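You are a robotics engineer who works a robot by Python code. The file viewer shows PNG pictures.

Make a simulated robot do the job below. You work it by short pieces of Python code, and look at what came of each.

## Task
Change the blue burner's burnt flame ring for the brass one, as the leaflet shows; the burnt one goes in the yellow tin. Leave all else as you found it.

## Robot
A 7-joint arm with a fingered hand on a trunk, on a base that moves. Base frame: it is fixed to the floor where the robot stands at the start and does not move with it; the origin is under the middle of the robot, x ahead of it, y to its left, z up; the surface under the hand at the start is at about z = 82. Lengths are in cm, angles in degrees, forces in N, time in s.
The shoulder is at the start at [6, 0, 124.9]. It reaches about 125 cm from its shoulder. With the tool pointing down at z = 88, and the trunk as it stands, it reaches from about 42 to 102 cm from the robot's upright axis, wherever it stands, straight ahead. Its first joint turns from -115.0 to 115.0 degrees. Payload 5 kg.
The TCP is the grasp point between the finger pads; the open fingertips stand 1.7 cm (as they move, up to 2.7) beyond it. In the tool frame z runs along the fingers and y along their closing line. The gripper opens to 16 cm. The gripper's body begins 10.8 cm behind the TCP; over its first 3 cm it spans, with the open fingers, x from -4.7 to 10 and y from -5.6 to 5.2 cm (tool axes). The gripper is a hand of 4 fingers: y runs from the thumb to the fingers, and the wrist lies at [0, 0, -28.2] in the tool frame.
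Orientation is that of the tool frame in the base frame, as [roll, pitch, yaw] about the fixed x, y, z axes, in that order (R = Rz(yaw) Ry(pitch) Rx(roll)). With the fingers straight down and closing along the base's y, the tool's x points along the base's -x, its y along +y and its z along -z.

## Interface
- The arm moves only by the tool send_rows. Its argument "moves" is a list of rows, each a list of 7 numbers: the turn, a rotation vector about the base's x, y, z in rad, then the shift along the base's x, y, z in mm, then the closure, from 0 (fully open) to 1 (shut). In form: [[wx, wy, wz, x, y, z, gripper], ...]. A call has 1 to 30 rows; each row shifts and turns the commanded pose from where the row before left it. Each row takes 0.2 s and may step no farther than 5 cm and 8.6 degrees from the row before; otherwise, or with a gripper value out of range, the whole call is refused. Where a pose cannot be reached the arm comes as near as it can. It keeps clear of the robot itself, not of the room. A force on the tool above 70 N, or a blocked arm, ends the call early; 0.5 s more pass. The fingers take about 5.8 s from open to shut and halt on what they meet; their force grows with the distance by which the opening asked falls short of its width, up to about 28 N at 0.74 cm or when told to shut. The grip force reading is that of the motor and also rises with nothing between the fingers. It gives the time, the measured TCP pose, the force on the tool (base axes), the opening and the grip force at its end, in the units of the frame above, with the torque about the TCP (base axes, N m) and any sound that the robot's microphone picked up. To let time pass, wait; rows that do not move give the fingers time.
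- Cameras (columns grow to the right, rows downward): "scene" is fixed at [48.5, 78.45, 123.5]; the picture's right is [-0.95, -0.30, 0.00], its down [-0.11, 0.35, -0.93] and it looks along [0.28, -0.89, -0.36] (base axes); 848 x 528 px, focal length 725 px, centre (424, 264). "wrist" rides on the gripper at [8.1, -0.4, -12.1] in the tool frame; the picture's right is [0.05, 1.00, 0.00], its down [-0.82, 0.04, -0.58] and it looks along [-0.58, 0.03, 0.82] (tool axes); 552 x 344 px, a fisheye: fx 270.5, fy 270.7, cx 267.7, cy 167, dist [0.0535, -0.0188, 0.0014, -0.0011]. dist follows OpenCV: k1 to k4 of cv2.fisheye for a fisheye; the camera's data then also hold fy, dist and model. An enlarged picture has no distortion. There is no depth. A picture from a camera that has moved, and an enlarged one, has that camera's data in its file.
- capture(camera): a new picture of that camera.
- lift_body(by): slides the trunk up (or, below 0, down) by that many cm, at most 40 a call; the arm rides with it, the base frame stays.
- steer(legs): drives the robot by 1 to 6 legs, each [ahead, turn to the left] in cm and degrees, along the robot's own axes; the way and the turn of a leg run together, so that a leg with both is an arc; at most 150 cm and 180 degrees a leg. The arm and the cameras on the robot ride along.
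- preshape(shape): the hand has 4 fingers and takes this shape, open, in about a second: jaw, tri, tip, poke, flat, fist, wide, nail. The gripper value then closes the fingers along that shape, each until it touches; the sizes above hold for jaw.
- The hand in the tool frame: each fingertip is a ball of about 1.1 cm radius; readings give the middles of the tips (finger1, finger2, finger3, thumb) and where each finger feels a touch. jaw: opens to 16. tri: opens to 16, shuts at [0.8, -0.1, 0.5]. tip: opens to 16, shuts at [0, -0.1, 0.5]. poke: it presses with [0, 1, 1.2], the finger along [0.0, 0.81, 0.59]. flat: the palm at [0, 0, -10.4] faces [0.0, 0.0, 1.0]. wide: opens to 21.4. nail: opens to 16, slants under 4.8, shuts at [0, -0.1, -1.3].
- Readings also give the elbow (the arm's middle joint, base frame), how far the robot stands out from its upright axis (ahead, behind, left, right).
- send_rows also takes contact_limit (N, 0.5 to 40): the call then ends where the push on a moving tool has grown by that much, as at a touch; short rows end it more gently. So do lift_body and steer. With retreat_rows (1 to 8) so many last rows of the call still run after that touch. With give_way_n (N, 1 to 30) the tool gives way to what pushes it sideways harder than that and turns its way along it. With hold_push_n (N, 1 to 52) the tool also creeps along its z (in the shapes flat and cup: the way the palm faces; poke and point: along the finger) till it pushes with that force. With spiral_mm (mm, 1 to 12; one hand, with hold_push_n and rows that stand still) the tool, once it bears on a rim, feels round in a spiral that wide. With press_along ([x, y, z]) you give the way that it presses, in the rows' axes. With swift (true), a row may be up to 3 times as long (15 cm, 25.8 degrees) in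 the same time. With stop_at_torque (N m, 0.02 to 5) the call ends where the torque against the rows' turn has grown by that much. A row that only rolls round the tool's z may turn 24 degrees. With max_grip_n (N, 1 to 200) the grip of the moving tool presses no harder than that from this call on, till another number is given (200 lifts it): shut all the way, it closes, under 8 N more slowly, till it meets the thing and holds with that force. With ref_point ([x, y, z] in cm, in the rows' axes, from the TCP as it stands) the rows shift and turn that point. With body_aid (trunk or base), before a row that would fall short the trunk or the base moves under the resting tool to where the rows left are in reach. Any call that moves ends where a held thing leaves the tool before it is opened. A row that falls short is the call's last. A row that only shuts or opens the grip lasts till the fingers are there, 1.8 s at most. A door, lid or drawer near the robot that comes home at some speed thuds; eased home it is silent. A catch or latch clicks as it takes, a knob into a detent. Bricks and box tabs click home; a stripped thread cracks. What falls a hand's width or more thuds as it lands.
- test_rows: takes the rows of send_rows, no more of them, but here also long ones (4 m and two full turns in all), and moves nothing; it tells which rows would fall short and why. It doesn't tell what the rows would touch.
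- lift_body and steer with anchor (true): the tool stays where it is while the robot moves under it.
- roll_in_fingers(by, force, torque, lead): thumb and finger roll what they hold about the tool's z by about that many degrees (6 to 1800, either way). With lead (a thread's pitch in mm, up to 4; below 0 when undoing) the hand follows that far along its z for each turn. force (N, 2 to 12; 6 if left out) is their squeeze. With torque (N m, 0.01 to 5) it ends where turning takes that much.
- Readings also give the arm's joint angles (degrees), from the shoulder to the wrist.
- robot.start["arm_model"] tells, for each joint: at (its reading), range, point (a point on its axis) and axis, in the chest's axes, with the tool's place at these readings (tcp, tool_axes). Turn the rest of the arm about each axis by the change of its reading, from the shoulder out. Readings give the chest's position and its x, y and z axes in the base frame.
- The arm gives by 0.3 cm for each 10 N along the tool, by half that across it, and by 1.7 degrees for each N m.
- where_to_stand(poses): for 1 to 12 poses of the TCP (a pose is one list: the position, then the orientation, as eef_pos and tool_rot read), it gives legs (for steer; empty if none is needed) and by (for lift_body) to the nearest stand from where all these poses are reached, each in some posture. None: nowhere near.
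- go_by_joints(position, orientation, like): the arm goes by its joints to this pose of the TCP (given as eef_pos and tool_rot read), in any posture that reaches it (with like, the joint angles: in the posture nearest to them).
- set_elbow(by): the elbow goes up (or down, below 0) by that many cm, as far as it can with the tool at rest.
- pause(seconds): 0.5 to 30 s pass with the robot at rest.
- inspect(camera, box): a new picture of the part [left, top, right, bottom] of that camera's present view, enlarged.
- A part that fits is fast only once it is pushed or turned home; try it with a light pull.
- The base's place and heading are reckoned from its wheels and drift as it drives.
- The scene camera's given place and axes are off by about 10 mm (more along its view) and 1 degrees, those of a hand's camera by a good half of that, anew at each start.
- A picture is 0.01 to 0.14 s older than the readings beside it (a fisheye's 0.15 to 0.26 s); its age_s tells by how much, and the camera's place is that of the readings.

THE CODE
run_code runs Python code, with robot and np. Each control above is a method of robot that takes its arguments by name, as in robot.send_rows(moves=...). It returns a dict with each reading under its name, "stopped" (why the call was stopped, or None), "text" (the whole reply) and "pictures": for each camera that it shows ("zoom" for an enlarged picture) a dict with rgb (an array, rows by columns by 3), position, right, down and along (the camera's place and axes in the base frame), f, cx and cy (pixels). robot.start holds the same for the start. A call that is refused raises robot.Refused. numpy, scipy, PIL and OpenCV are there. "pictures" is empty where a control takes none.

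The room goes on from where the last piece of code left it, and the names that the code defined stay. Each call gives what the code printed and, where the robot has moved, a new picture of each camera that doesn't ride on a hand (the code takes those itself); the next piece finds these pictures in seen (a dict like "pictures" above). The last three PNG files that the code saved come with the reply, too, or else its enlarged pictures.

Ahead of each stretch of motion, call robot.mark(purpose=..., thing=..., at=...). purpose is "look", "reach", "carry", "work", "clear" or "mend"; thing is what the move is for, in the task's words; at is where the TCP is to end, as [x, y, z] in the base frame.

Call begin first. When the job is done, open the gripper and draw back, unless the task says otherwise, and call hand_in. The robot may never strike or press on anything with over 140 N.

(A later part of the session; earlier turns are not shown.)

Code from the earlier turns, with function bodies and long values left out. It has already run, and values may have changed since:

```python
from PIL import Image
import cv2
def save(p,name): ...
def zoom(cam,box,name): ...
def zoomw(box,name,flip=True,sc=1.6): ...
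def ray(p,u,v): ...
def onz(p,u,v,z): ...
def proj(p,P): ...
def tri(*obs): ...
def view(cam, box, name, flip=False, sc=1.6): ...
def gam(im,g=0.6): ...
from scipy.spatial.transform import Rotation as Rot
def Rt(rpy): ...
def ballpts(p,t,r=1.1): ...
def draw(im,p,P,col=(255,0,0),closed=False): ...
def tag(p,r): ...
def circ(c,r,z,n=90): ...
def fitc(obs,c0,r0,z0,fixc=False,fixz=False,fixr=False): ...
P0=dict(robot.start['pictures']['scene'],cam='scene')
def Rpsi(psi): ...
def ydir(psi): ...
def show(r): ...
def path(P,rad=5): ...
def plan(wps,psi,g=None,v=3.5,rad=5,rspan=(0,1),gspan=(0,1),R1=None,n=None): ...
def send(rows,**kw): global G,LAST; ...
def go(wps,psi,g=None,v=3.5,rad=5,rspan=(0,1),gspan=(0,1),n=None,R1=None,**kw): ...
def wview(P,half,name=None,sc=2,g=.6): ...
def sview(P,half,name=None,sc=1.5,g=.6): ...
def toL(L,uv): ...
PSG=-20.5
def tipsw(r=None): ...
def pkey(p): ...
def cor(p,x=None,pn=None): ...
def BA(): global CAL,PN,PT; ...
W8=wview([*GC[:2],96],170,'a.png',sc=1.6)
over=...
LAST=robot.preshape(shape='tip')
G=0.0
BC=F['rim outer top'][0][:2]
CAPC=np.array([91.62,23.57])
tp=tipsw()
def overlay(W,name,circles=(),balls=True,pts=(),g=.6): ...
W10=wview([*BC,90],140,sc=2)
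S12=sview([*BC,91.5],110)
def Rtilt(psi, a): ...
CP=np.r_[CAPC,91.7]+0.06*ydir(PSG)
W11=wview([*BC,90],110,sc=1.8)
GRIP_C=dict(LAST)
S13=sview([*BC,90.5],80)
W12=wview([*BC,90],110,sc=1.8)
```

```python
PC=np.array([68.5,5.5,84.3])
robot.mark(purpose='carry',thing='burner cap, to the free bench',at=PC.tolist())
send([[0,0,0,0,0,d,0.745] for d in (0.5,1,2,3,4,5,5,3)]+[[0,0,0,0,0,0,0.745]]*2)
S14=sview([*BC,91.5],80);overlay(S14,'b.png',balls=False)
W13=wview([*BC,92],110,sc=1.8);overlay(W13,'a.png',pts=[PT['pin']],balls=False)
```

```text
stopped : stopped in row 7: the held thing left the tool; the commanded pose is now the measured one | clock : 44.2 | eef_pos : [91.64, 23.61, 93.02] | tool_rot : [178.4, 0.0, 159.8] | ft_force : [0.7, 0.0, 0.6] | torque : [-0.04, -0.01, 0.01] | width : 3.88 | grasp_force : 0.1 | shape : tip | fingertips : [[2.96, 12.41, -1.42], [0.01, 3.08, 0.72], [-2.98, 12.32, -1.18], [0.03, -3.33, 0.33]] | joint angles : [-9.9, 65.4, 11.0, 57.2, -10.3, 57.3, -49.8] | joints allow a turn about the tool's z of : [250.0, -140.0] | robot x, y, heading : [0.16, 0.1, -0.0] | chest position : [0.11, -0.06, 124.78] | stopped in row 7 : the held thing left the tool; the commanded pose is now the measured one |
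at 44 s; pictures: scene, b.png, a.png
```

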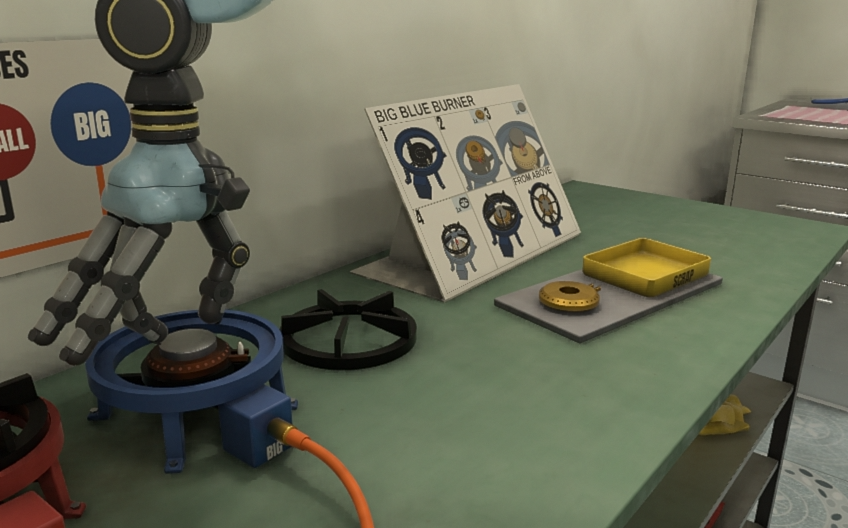

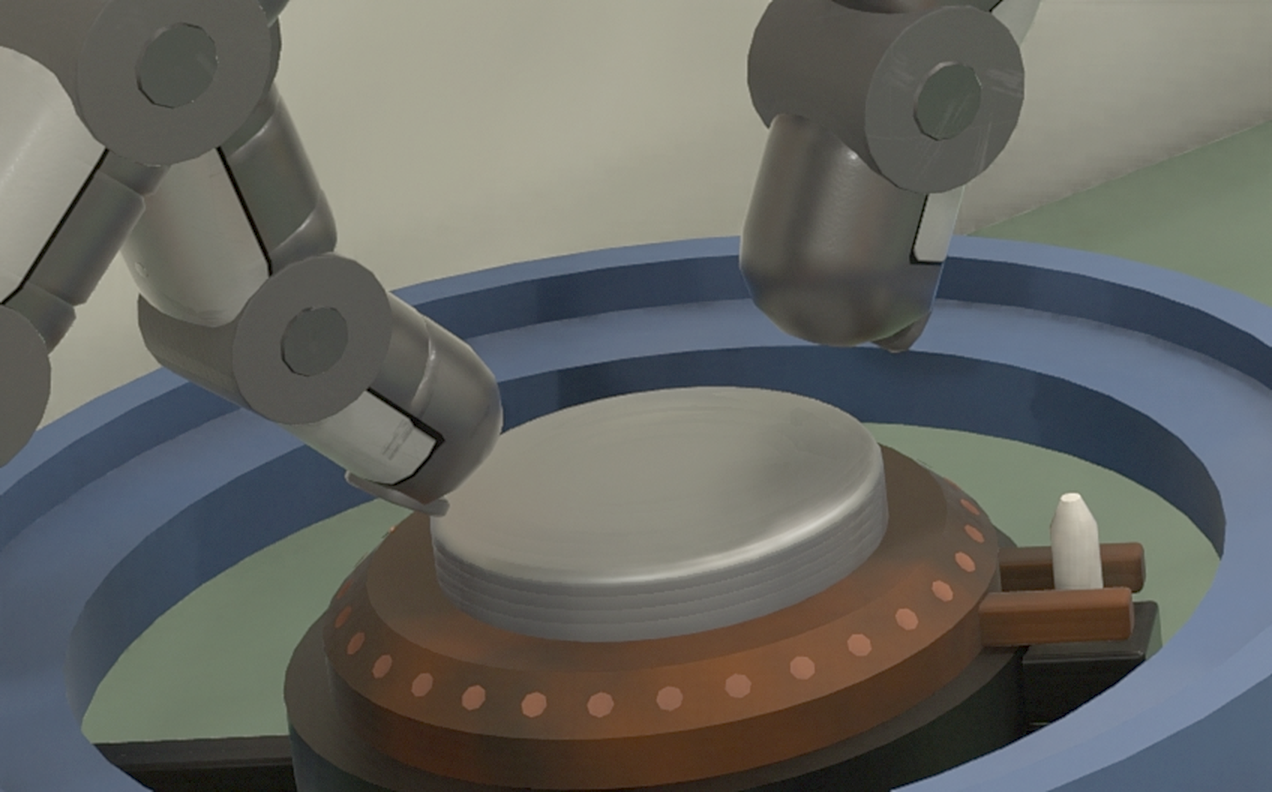

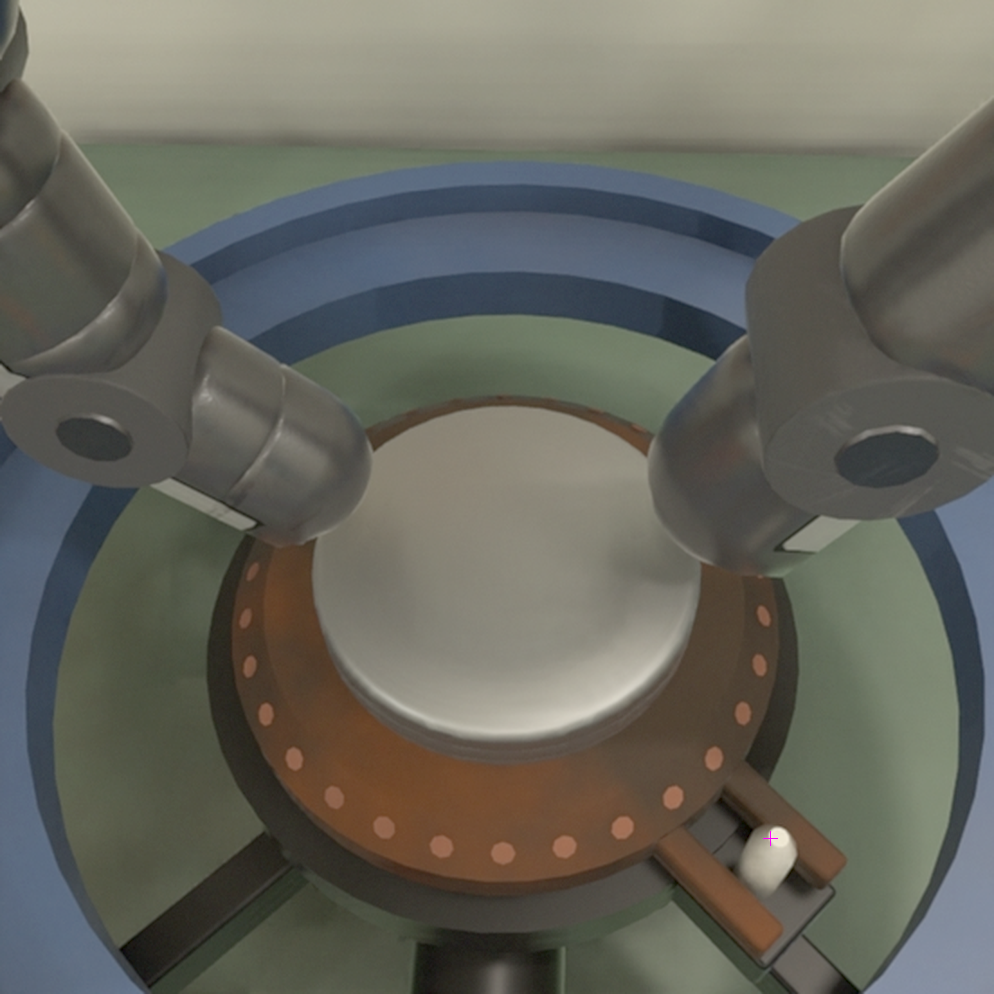

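```python
robot.mark(purpose='mend',thing='burner cap, grip anew with the nails',at=[91.6,23.5,90.0])
LAST=robot.preshape(shape='nail');G=0.0;show(LAST)
send([[0,0,0,0,0,0,0.3],[0,0,0,0,0,0,0.6]])
S15=sview([*BC,92.5],90);overlay(S15,'b.png')
W14=wview([*BC,92.5],130,sc=1.8);overlay(W14,'a.png',[(CAPC,2.8,90.2)],pts=[PT['pin']])
```

```text
stopped : None | clock : 45.1 | eef_pos : [91.63, 23.62, 93.0] | tool_rot : [178.4, 0.0, 159.8] | ft_force : [-0.6, 0.0, -0.8] | torque : [0.01, -0.02, 0.02] | width : 15.9 | grasp_force : 0.2 | shape : nail | fingertips : [[3.02, 12.23, -1.37], [0.0, 8.95, 0.72], [-2.99, 12.15, -1.12], [-0.02, -8.98, 0.66]] | joint angles : [-9.9, 65.4, 11.0, 57.2, -10.3, 57.3, -49.8] | robot x, y, heading : [0.16, 0.1, -0.0] | chest position : [0.11, -0.06, 124.78] | 
stopped : None | clock : 48.4 | eef_pos : [91.63, 23.62, 93.0] | tool_rot : [178.4, 0.0, 159.8] | ft_force : [-0.2, -1.5, -0.3] | mean force : [-0.1, 0.04, -0.02] | torque : [-0.02, 0.01, 0.0] | width : 6.63 | grasp_force : 10.5 | shape : nail | fingertips : [[2.97, 12.27, -1.16], [0.09, 3.81, 0.05], [-2.96, 11.87, -1.06], [-0.04, -4.37, 0.23]] | joint angles : [-9.9, 65.4, 11.0, 57.2, -10.3, 57.3, -49.8] | joints allow a turn about the tool's z of : [250.0, -140.0] | robot x, y, heading : [0.16, 0.1, -0.0] | chest position : [0.11, -0.06, 124.78] |
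at 48 s; pictures: scene, b.png, a.png
```

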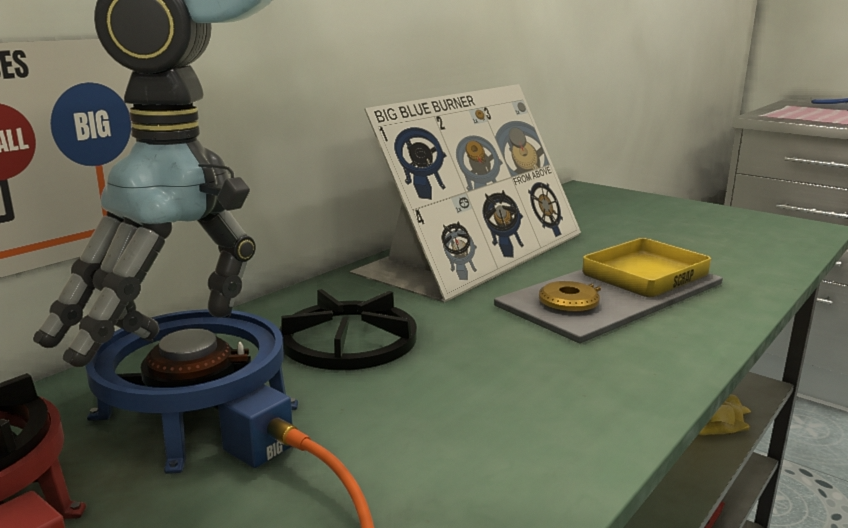

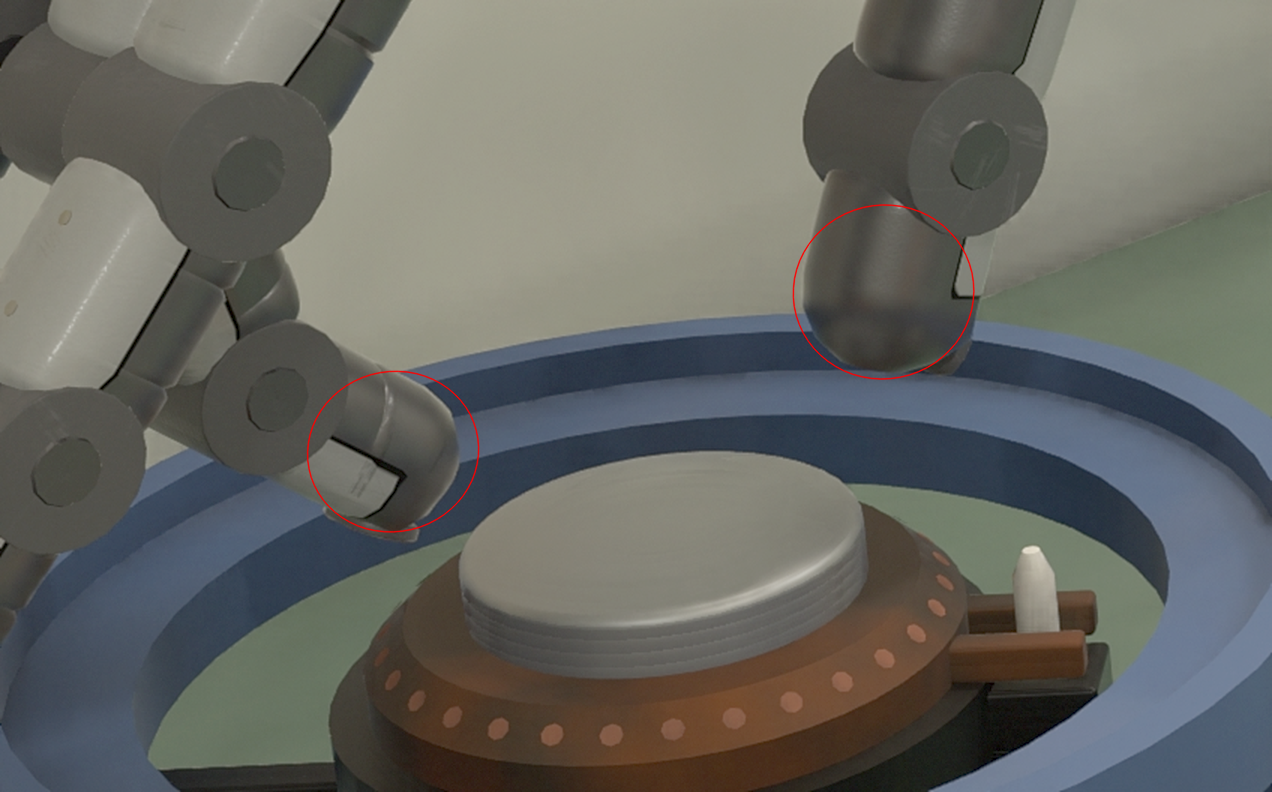

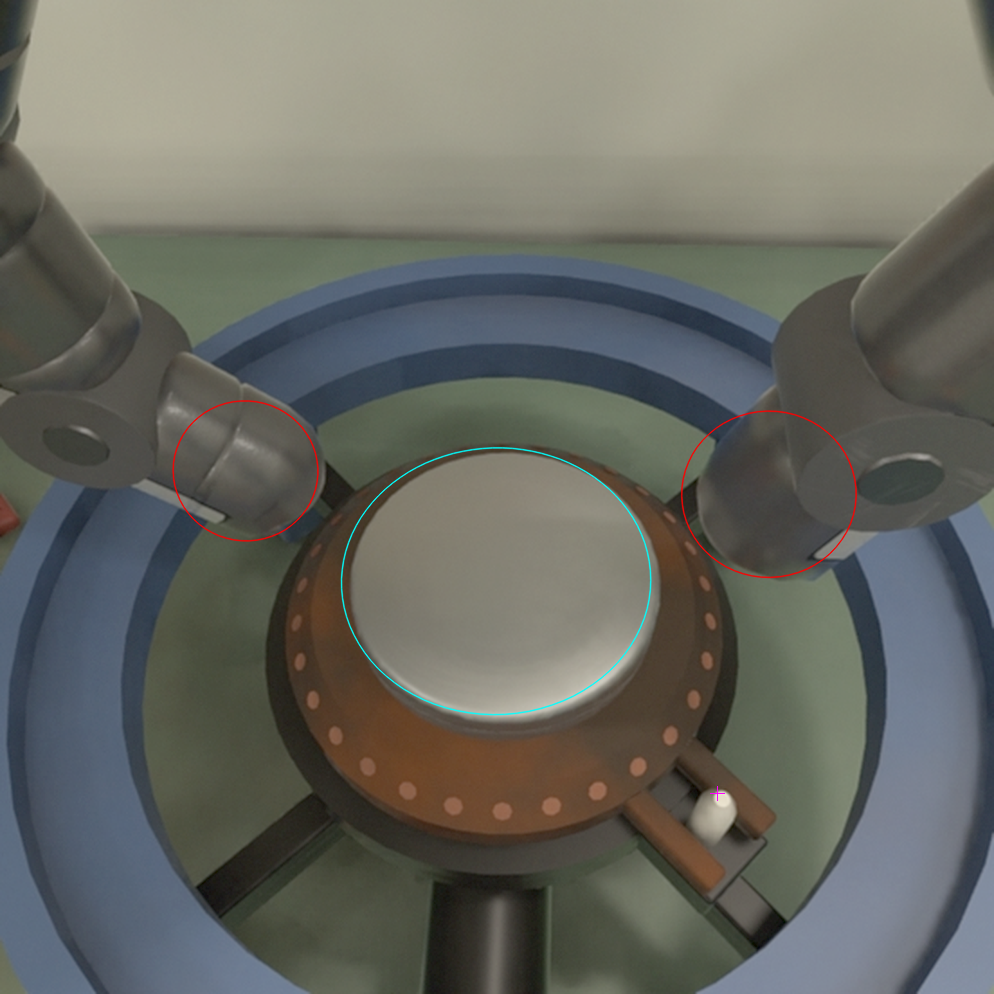

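```python
tp=tipsw();print(tp)
Sf=sview(tp[1]+[0,0,-.5],45,sc=1.6)
R=Rt(LAST['tool_rot']);p0=np.array(LAST['eef_pos'])
def planeview(S,x0,ys=(-8,9),zs=(-4,5),k=80,r=None):
    r=LAST if r is None else r
    R=Rt(r['tool_rot']);p0=np.array(r['eef_pos'])
    Y,Z=np.meshgrid(np.arange(ys[1],ys[0],-1/k),np.arange(zs[0],zs[1],1/k))
    P=np.stack([np.full(Y.size,x0),Y.ravel(),Z.ravel()],1)@R.T+p0
    uv=proj(cor(S),P).astype(np.float32)
    im=cv2.remap(gam(S['rgb']),uv[:,0].reshape(Y.shape),uv[:,1].reshape(Y.shape),cv2.INTER_CUBIC)
    for y in range(ys[0],ys[1]+1):
        for z in range(zs[0],zs[1]+1):
            cv2.drawMarker(im,(int((ys[1]-y)*k),int((z-zs[0])*k)),(255,255,0),cv2.MARKER_CROSS,6,1)
        cv2.putText(im,str(y),(int((ys[1]-y)*k)+3,14),0,.5,(255,0,0),1)
    for z in range(zs[0],zs[1]+1): cv2.putText(im,str(z),(3,int((z-zs[0])*k)-3),0,.5,(255,0,0),1)
    return im
Image.fromarray(gam(Sf['rgb'])).save('a.png')
Image.fromarray(np.vstack([planeview(S15,0,zs=(-3,4)),planeview(S13,0,zs=(-3,4),r=GRIP_C)])).save('b.png')
Image.fromarray(np.vstack([planeview(W14,0,zs=(-3,4)),planeview(W12,0,zs=(-3,4),r=GRIP_C)])).save('c.png')
```

```text
[[93.07 36.13 94.5 ]
 [92.86 27.23 93.06]
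 [98.49 33.71 94.39]
 [90.16 19.51 92.65]]
at 48 s; pictures: a.png, b.png, c.png
```

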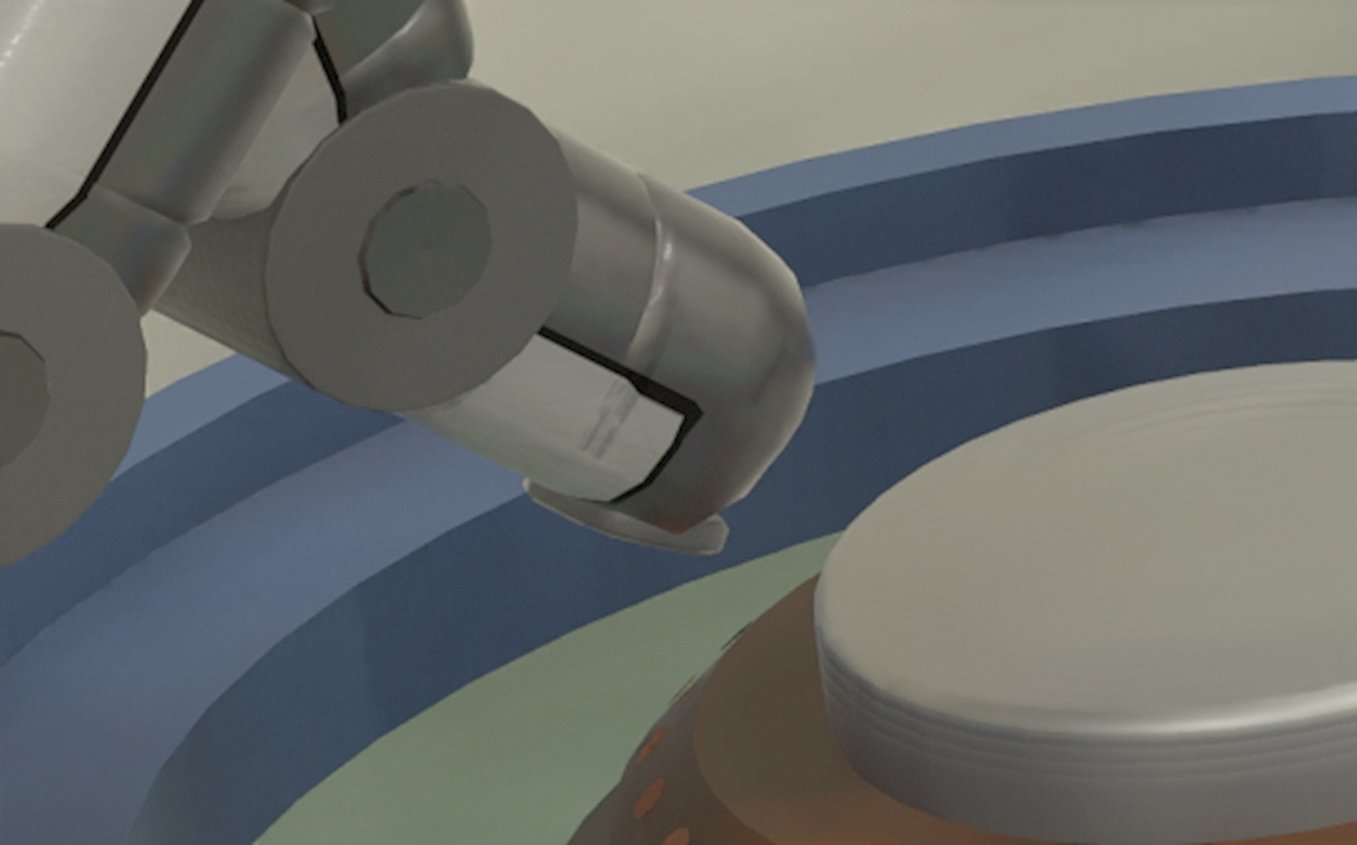

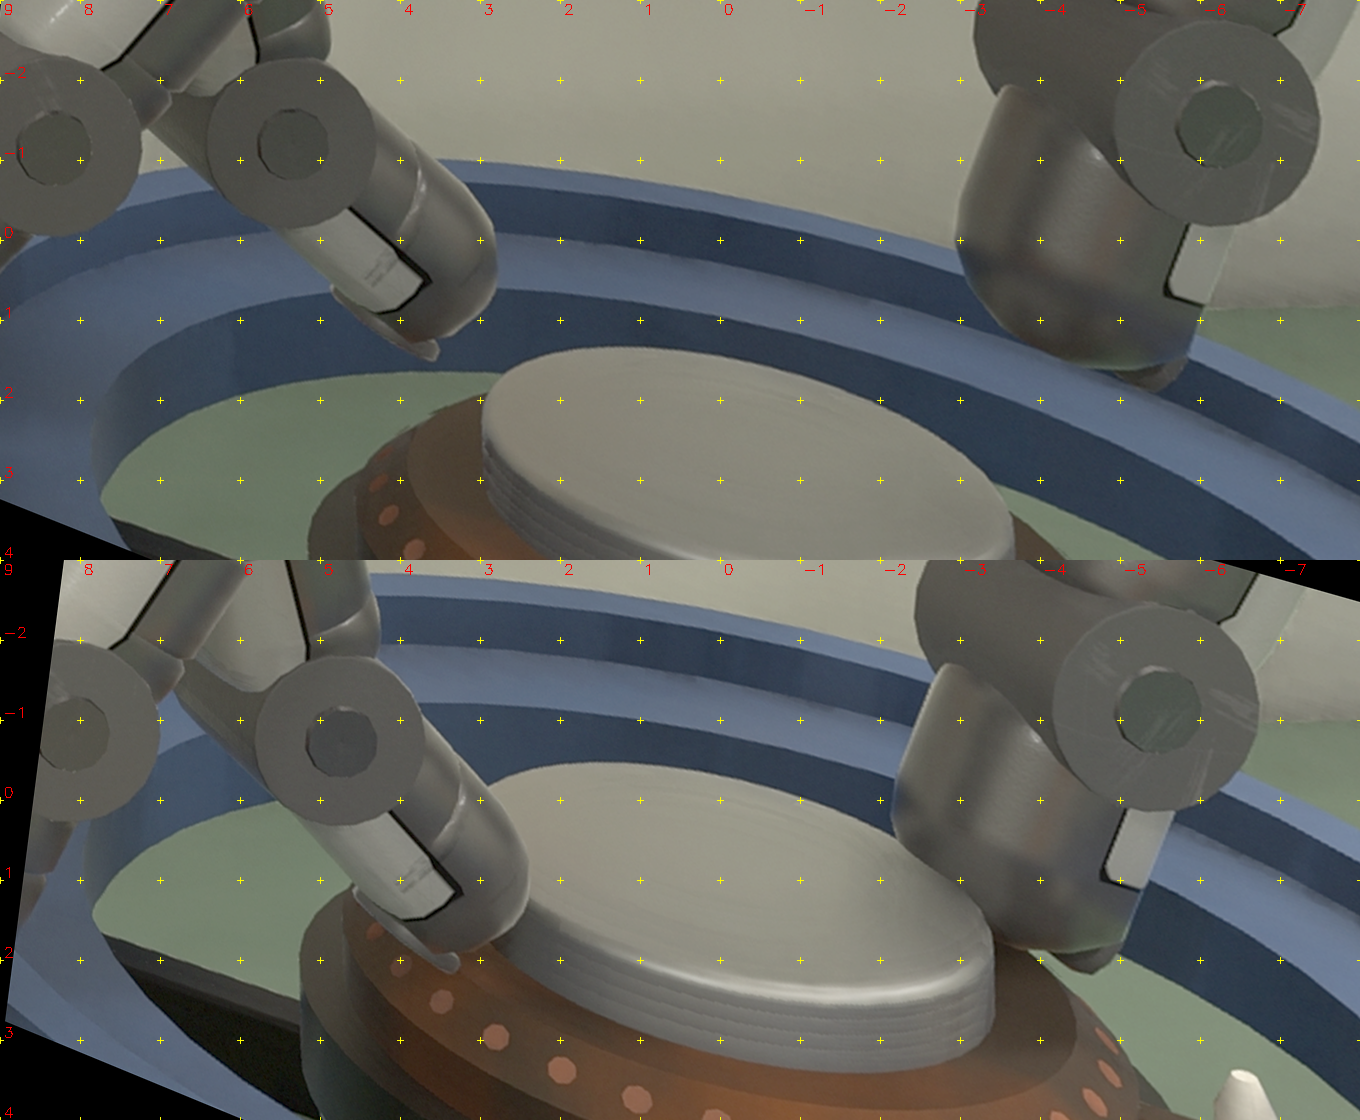

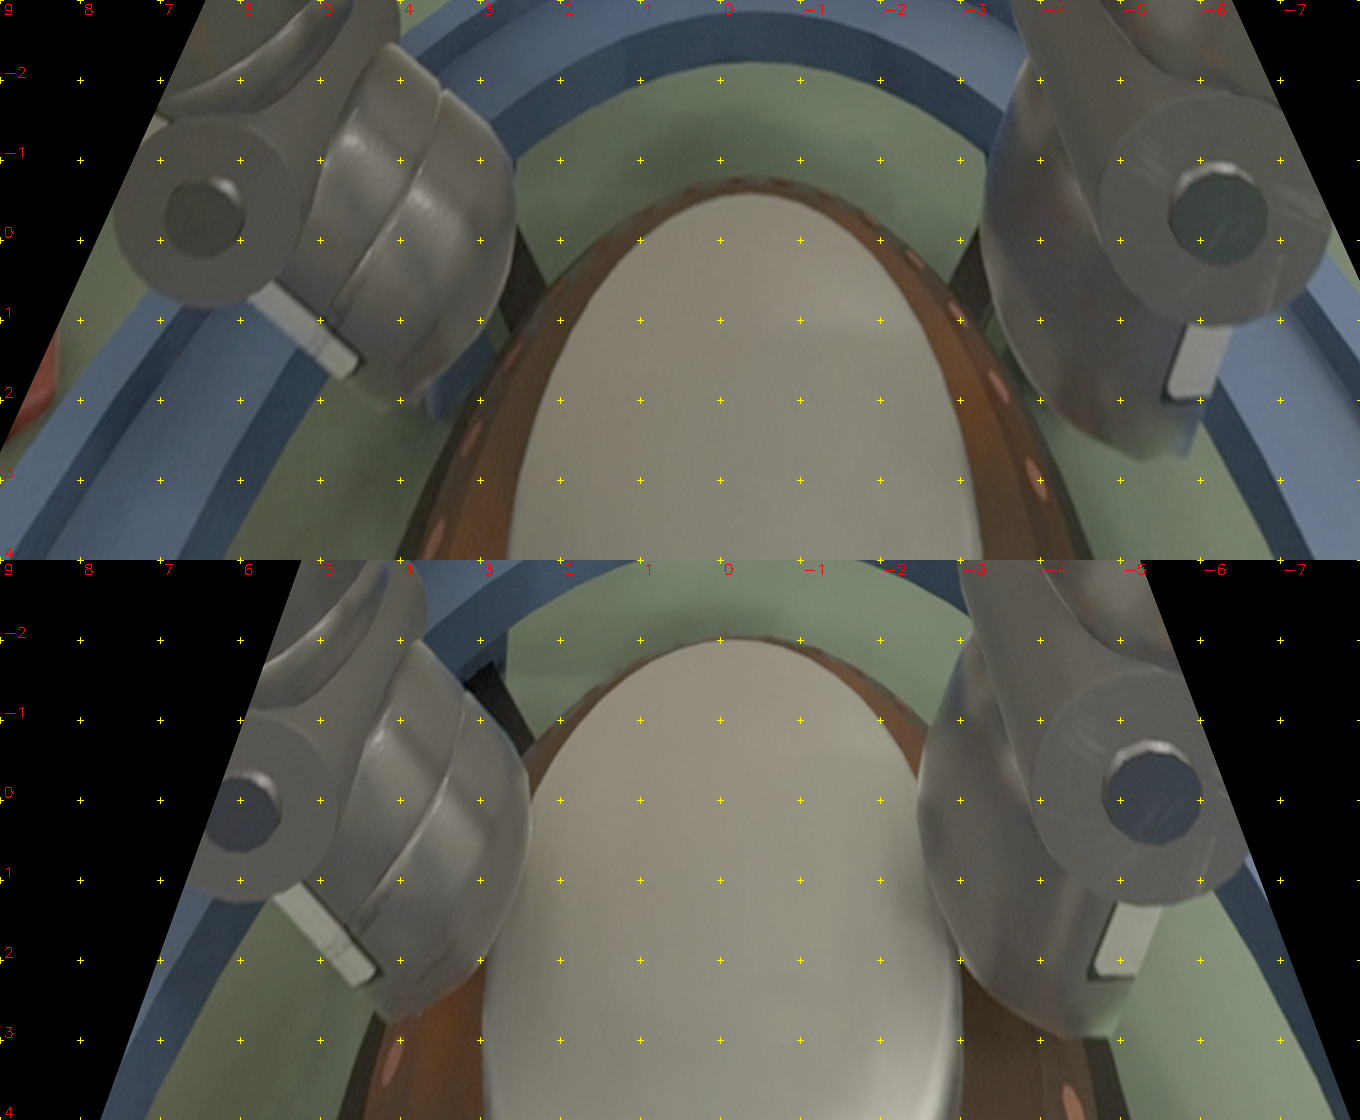

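```python
q=cor(W14)
print('cap',fitc([(W14,[(350,585),(505,453),(660,585),(505,722),(400,683),(610,683)])],BC,2.8,90.2,fixz=True))
print('ring',fitc([(W14,[(286,660),(502,833),(722,660),(350,778),(600,812)])],BC,4.2,88.82,fixz=True), onz(q,722,797,89.77)-PT['pin'])
print('cap s',fitc([(S14,[(436,570),(500,621),(620,641),(760,622),(860,570),(889,510)])],BC,2.8,89.42,fixz=True))
print('ring s',fitc([(S14,[(323,625),(400,705),(580,740),(800,700),(950,625),(1000,535)])],BC,4.2,88.82,fixz=True))
RC=np.array([91.55,23.6])
CP=np.r_[RC+[0.03,-0.01],91.0]+0.33*ydir(PSG)
robot.mark(purpose='mend',thing='burner cap, grip anew lower down',at=CP.tolist())
LAST=robot.preshape(shape='tip');G=0.0
rows=plan([CP+[0,0,1.2]],PSG,g=0.45,n=14)
send(rows)
go([CP+[0,0,0.05]],PSG,g=0.6,n=6,contact_limit=5)
S15=sview([*BC,90.5],80)
W15=wview([*BC,90],110,sc=1.8);overlay(W15,'a.png',[(CAPC,2.8,90.2)],pts=[PT['pin']])
Image.fromarray(planeview(S15,0,zs=(-3,4))).save('b.png');print(CP)
```

```text
cap (array([91.45, 23.44,  2.78, 90.2 ]), 0.018)
ring (array([91.49, 23.49,  4.21, 88.82]), 0.008) [-0.08 -0.04  0.  ]
cap s (array([91.46, 23.53,  2.81, 89.42]), 0.046)
ring s (array([91.55, 23.49,  4.21, 88.82]), 0.032)
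stopped : None | clock : 53.0 | eef_pos : [91.7, 23.73, 92.31] | tool_rot : [180.0, -0.4, 159.3] | ft_force : [0.3, -0.4, -0.3] | torque : [-0.01, 0.0, -0.02] | width : 8.81 | grasp_force : 0.1 | shape : tip | fingertips : [[2.98, 12.46, -1.49], [0.04, 5.4, 0.63], [-2.96, 12.23, -1.19], [0.08, -5.68, 0.38]] | joint angles : [-10.9, 66.8, 10.3, 55.2, -10.7, 58.9, -48.8] | joints allow a turn about the tool's z of : [250.0, -140.0] | robot x, y, heading : [0.16, 0.1, -0.0] | chest position : [0.11, -0.06, 124.78] | 
stopped : None | clock : 54.9 | eef_pos : [91.79, 23.85, 90.95] | tool_rot : [180.0, 0.4, 159.9] | ft_force : [0.4, 0.1, 0.4] | torque : [0.01, 0.03, 0.01] | width : 6.45 | grasp_force : 0.1 | shape : tip | fingertips : [[3.0, 12.09, -1.17], [-0.01, 4.18, 0.52], [-3.06, 11.83, -0.84], [-0.01, -4.49, 0.46]] | joint angles : [-11.2, 67.4, 10.0, 55.5, -11.2, 57.6, -48.7] | joints allow a turn about the tool's z of : [250.0, -140.0] | robot x, y, heading : [0.16, 0.1, -0.0] | chest position : [0.1, -0.06, 124.78] | 
[91.7 23.9 91. ]
at 55 s; pictures: scene, a.png, b.png
```

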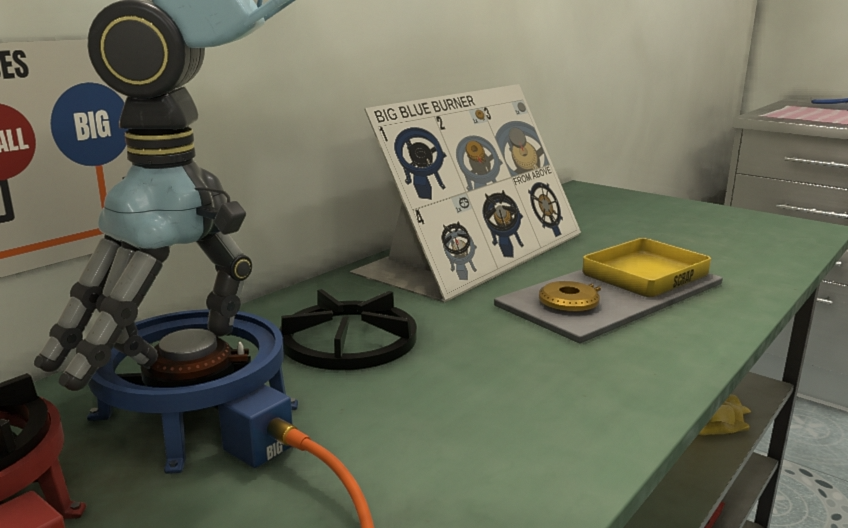

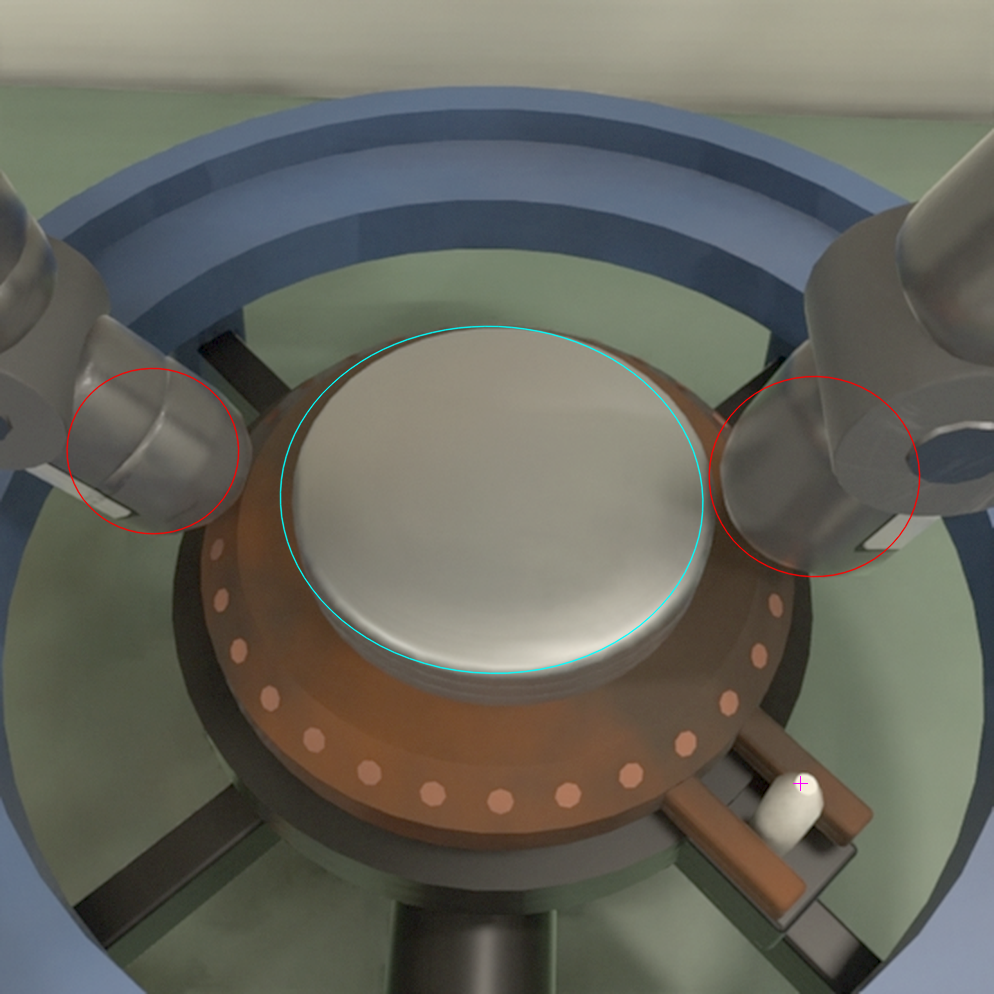

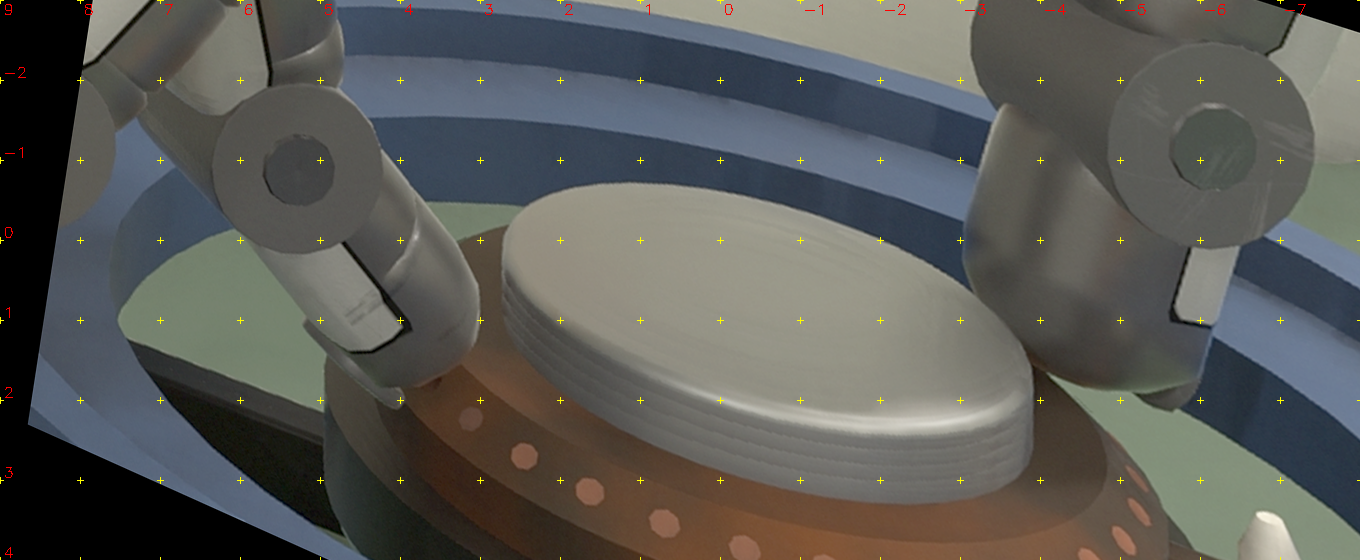

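```python
send([[0,0,0,0,0,0,0.65],[0,0,0,0,0,0,0.70],[0,0,0,0,0,0,0.75],[0,0,0,0,0,0,0.75],[0,0,0,0,0,0,0.75],[0,0,0,0,0,0,0.75]],max_grip_n=200)
GRIP_C=dict(LAST)
S16=sview([*BC,90.5],80)
W16=wview([*BC,90],110,sc=1.8);overlay(W16,'a.png',[(CAPC,2.8,90.2)],pts=[PT['pin']],balls=False)
Image.fromarray(planeview(S16,0,zs=(-3,4))).save('b.png');over(S15,S16,'c.png')
```

```text
stopped : None | clock : 57.2 | eef_pos : [91.78, 23.88, 91.22] | tool_rot : [179.7, 0.5, 159.8] | ft_force : [-1.6, -0.6, 5.4] | mean force : [-0.18, -0.85, 2.76] | torque : [0.13, -0.04, -0.03] | width : 4.84 | grasp_force : 28.3 | shape : tip | fingertips : [[3.01, 10.16, 0.12], [0.02, 3.1, 0.56], [-2.96, 10.35, 0.09], [0.0, -3.72, 0.39]] | touch : [None, [0.11, 2.41, 0.75], None, [0.08, -2.83, 0.59]] | joint angles : [-11.0, 67.2, 10.1, 55.8, -11.1, 57.3, -48.9] | joints allow a turn about the tool's z of : [250.0, -140.0] | robot x, y, heading : [0.16, 0.1, -0.0] | chest position : [0.07, -0.08, 124.78] |
at 57 s; pictures: scene, a.png, b.png, c.png
```

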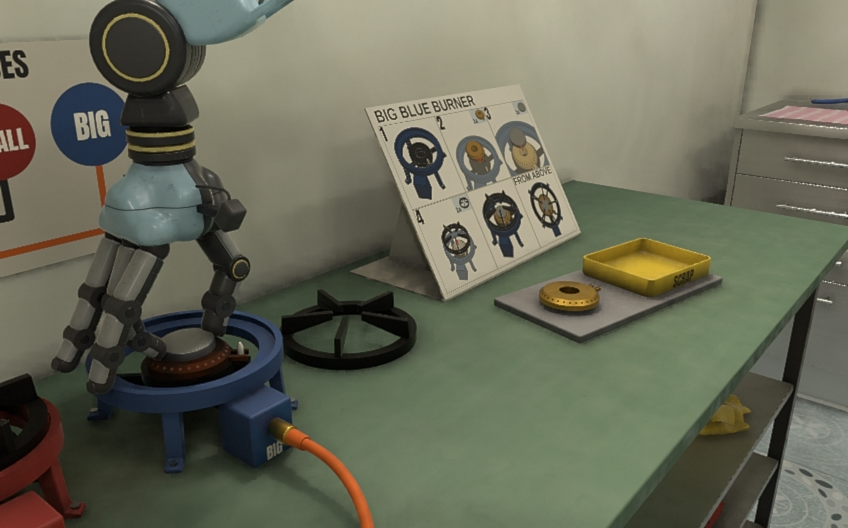

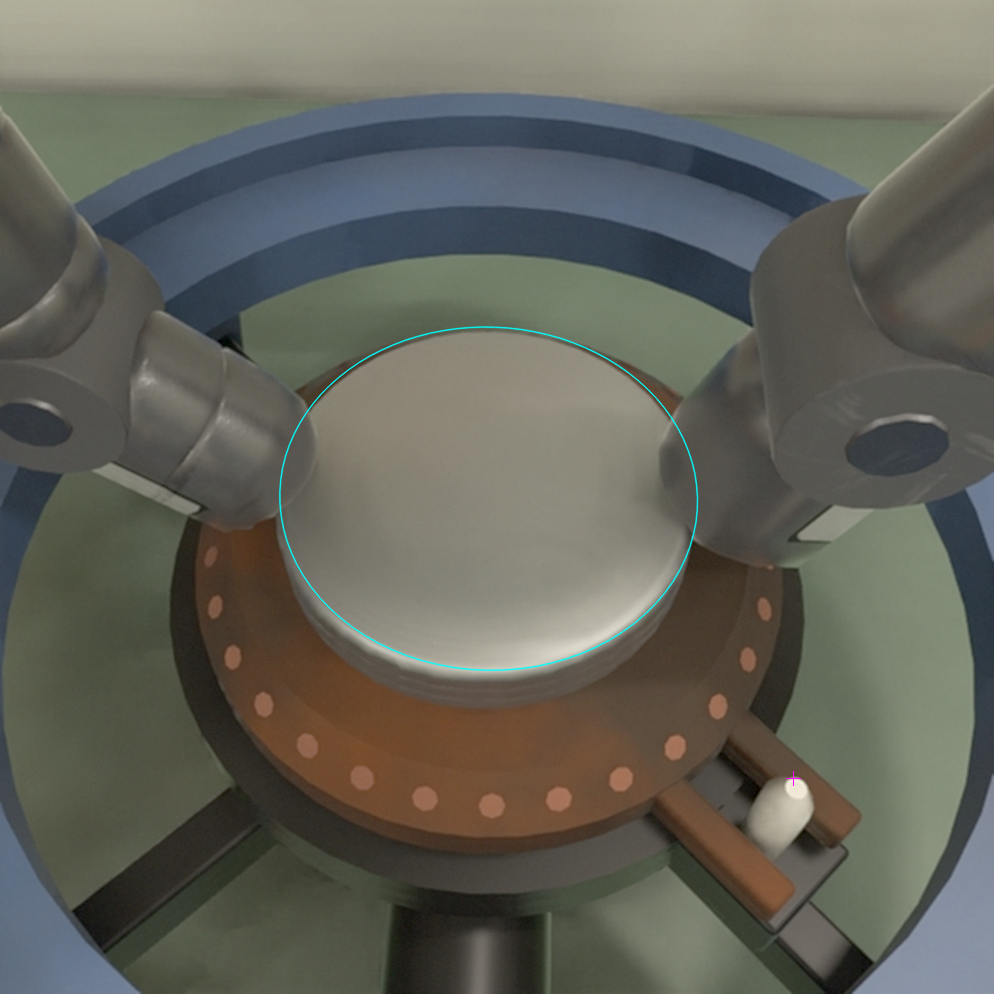

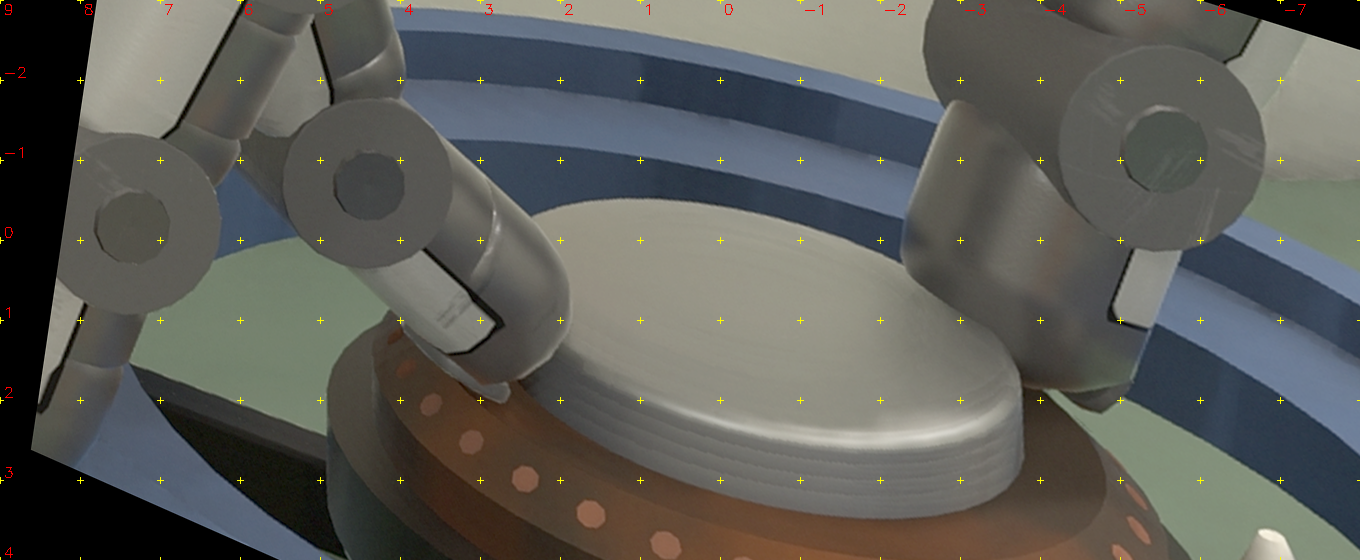

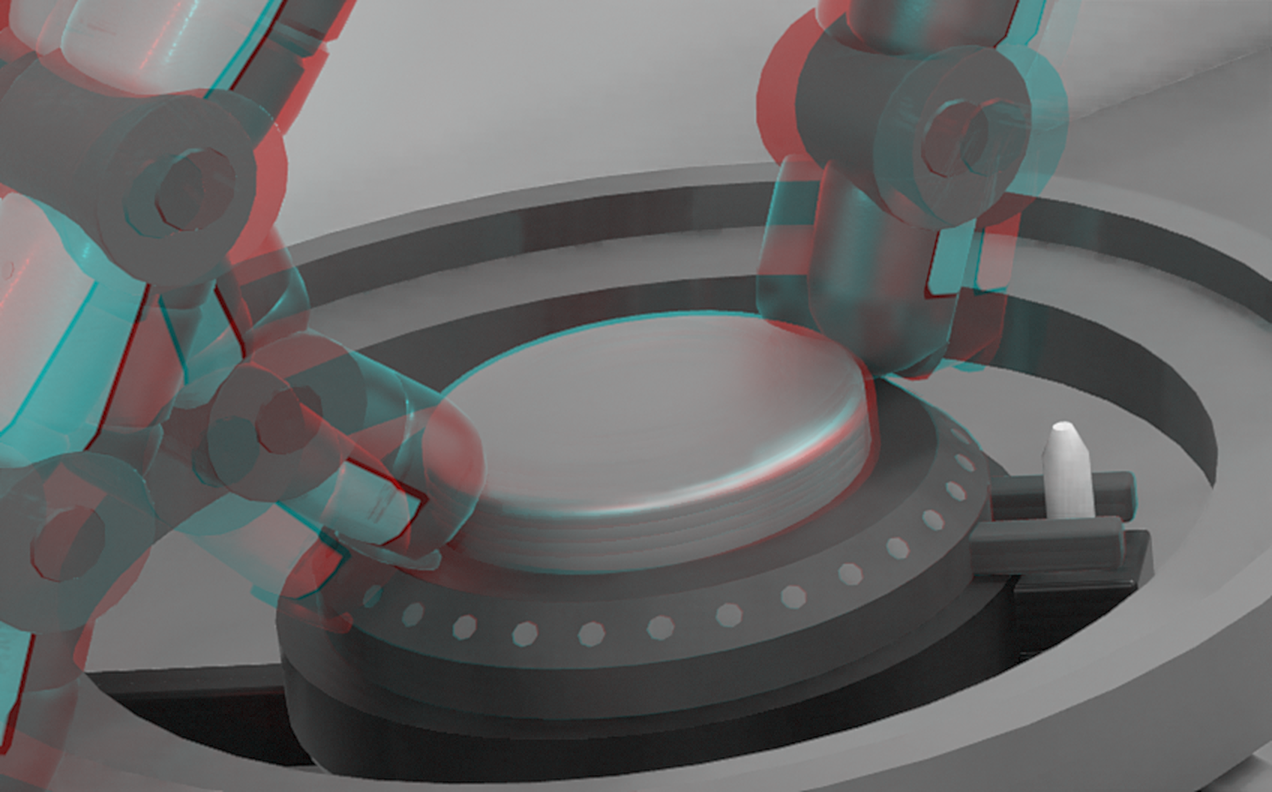

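```python
robot.mark(purpose='carry',thing='burner cap, to the free bench',at=PC.tolist())
send([[0,0,0,0,0,d,G] for d in (1,1.5,2,3,4,5,5,3)]+[[0,0,0,0,0,0,G]]*2)
S17=sview([*BC,91.5],80);overlay(S17,'b.png',balls=False)
W17=wview([*BC,92],110,sc=1.8);overlay(W17,'a.png',pts=[PT['pin']],balls=False)
```

```text
stopped : None | clock : 59.7 | eef_pos : [91.63, 24.0, 93.47] | tool_rot : [180.0, 0.4, 159.8] | ft_force : [1.0, 1.1, -1.2] | mean force : [-0.24, 0.27, -2.03] | torque : [0.0, -0.01, 0.01] | width : 4.19 | grasp_force : 11.0 | shape : tip | fingertips : [[2.98, 9.49, 0.39], [0.04, 2.8, 0.59], [-3.04, 10.8, -0.08], [0.05, -3.41, 0.4]] | touch : [None, [0.3, 2.67, 1.81], None, [0.18, -2.42, 0.75]] | joint angles : [-11.1, 65.6, 10.1, 56.0, -11.1, 58.8, -48.7] | joints allow a turn about the tool's z of : [250.0, -140.0] | robot x, y, heading : [0.16, 0.1, -0.0] | chest position : [0.13, -0.05, 124.78] |
at 60 s; pictures: scene, b.png, a.png
```

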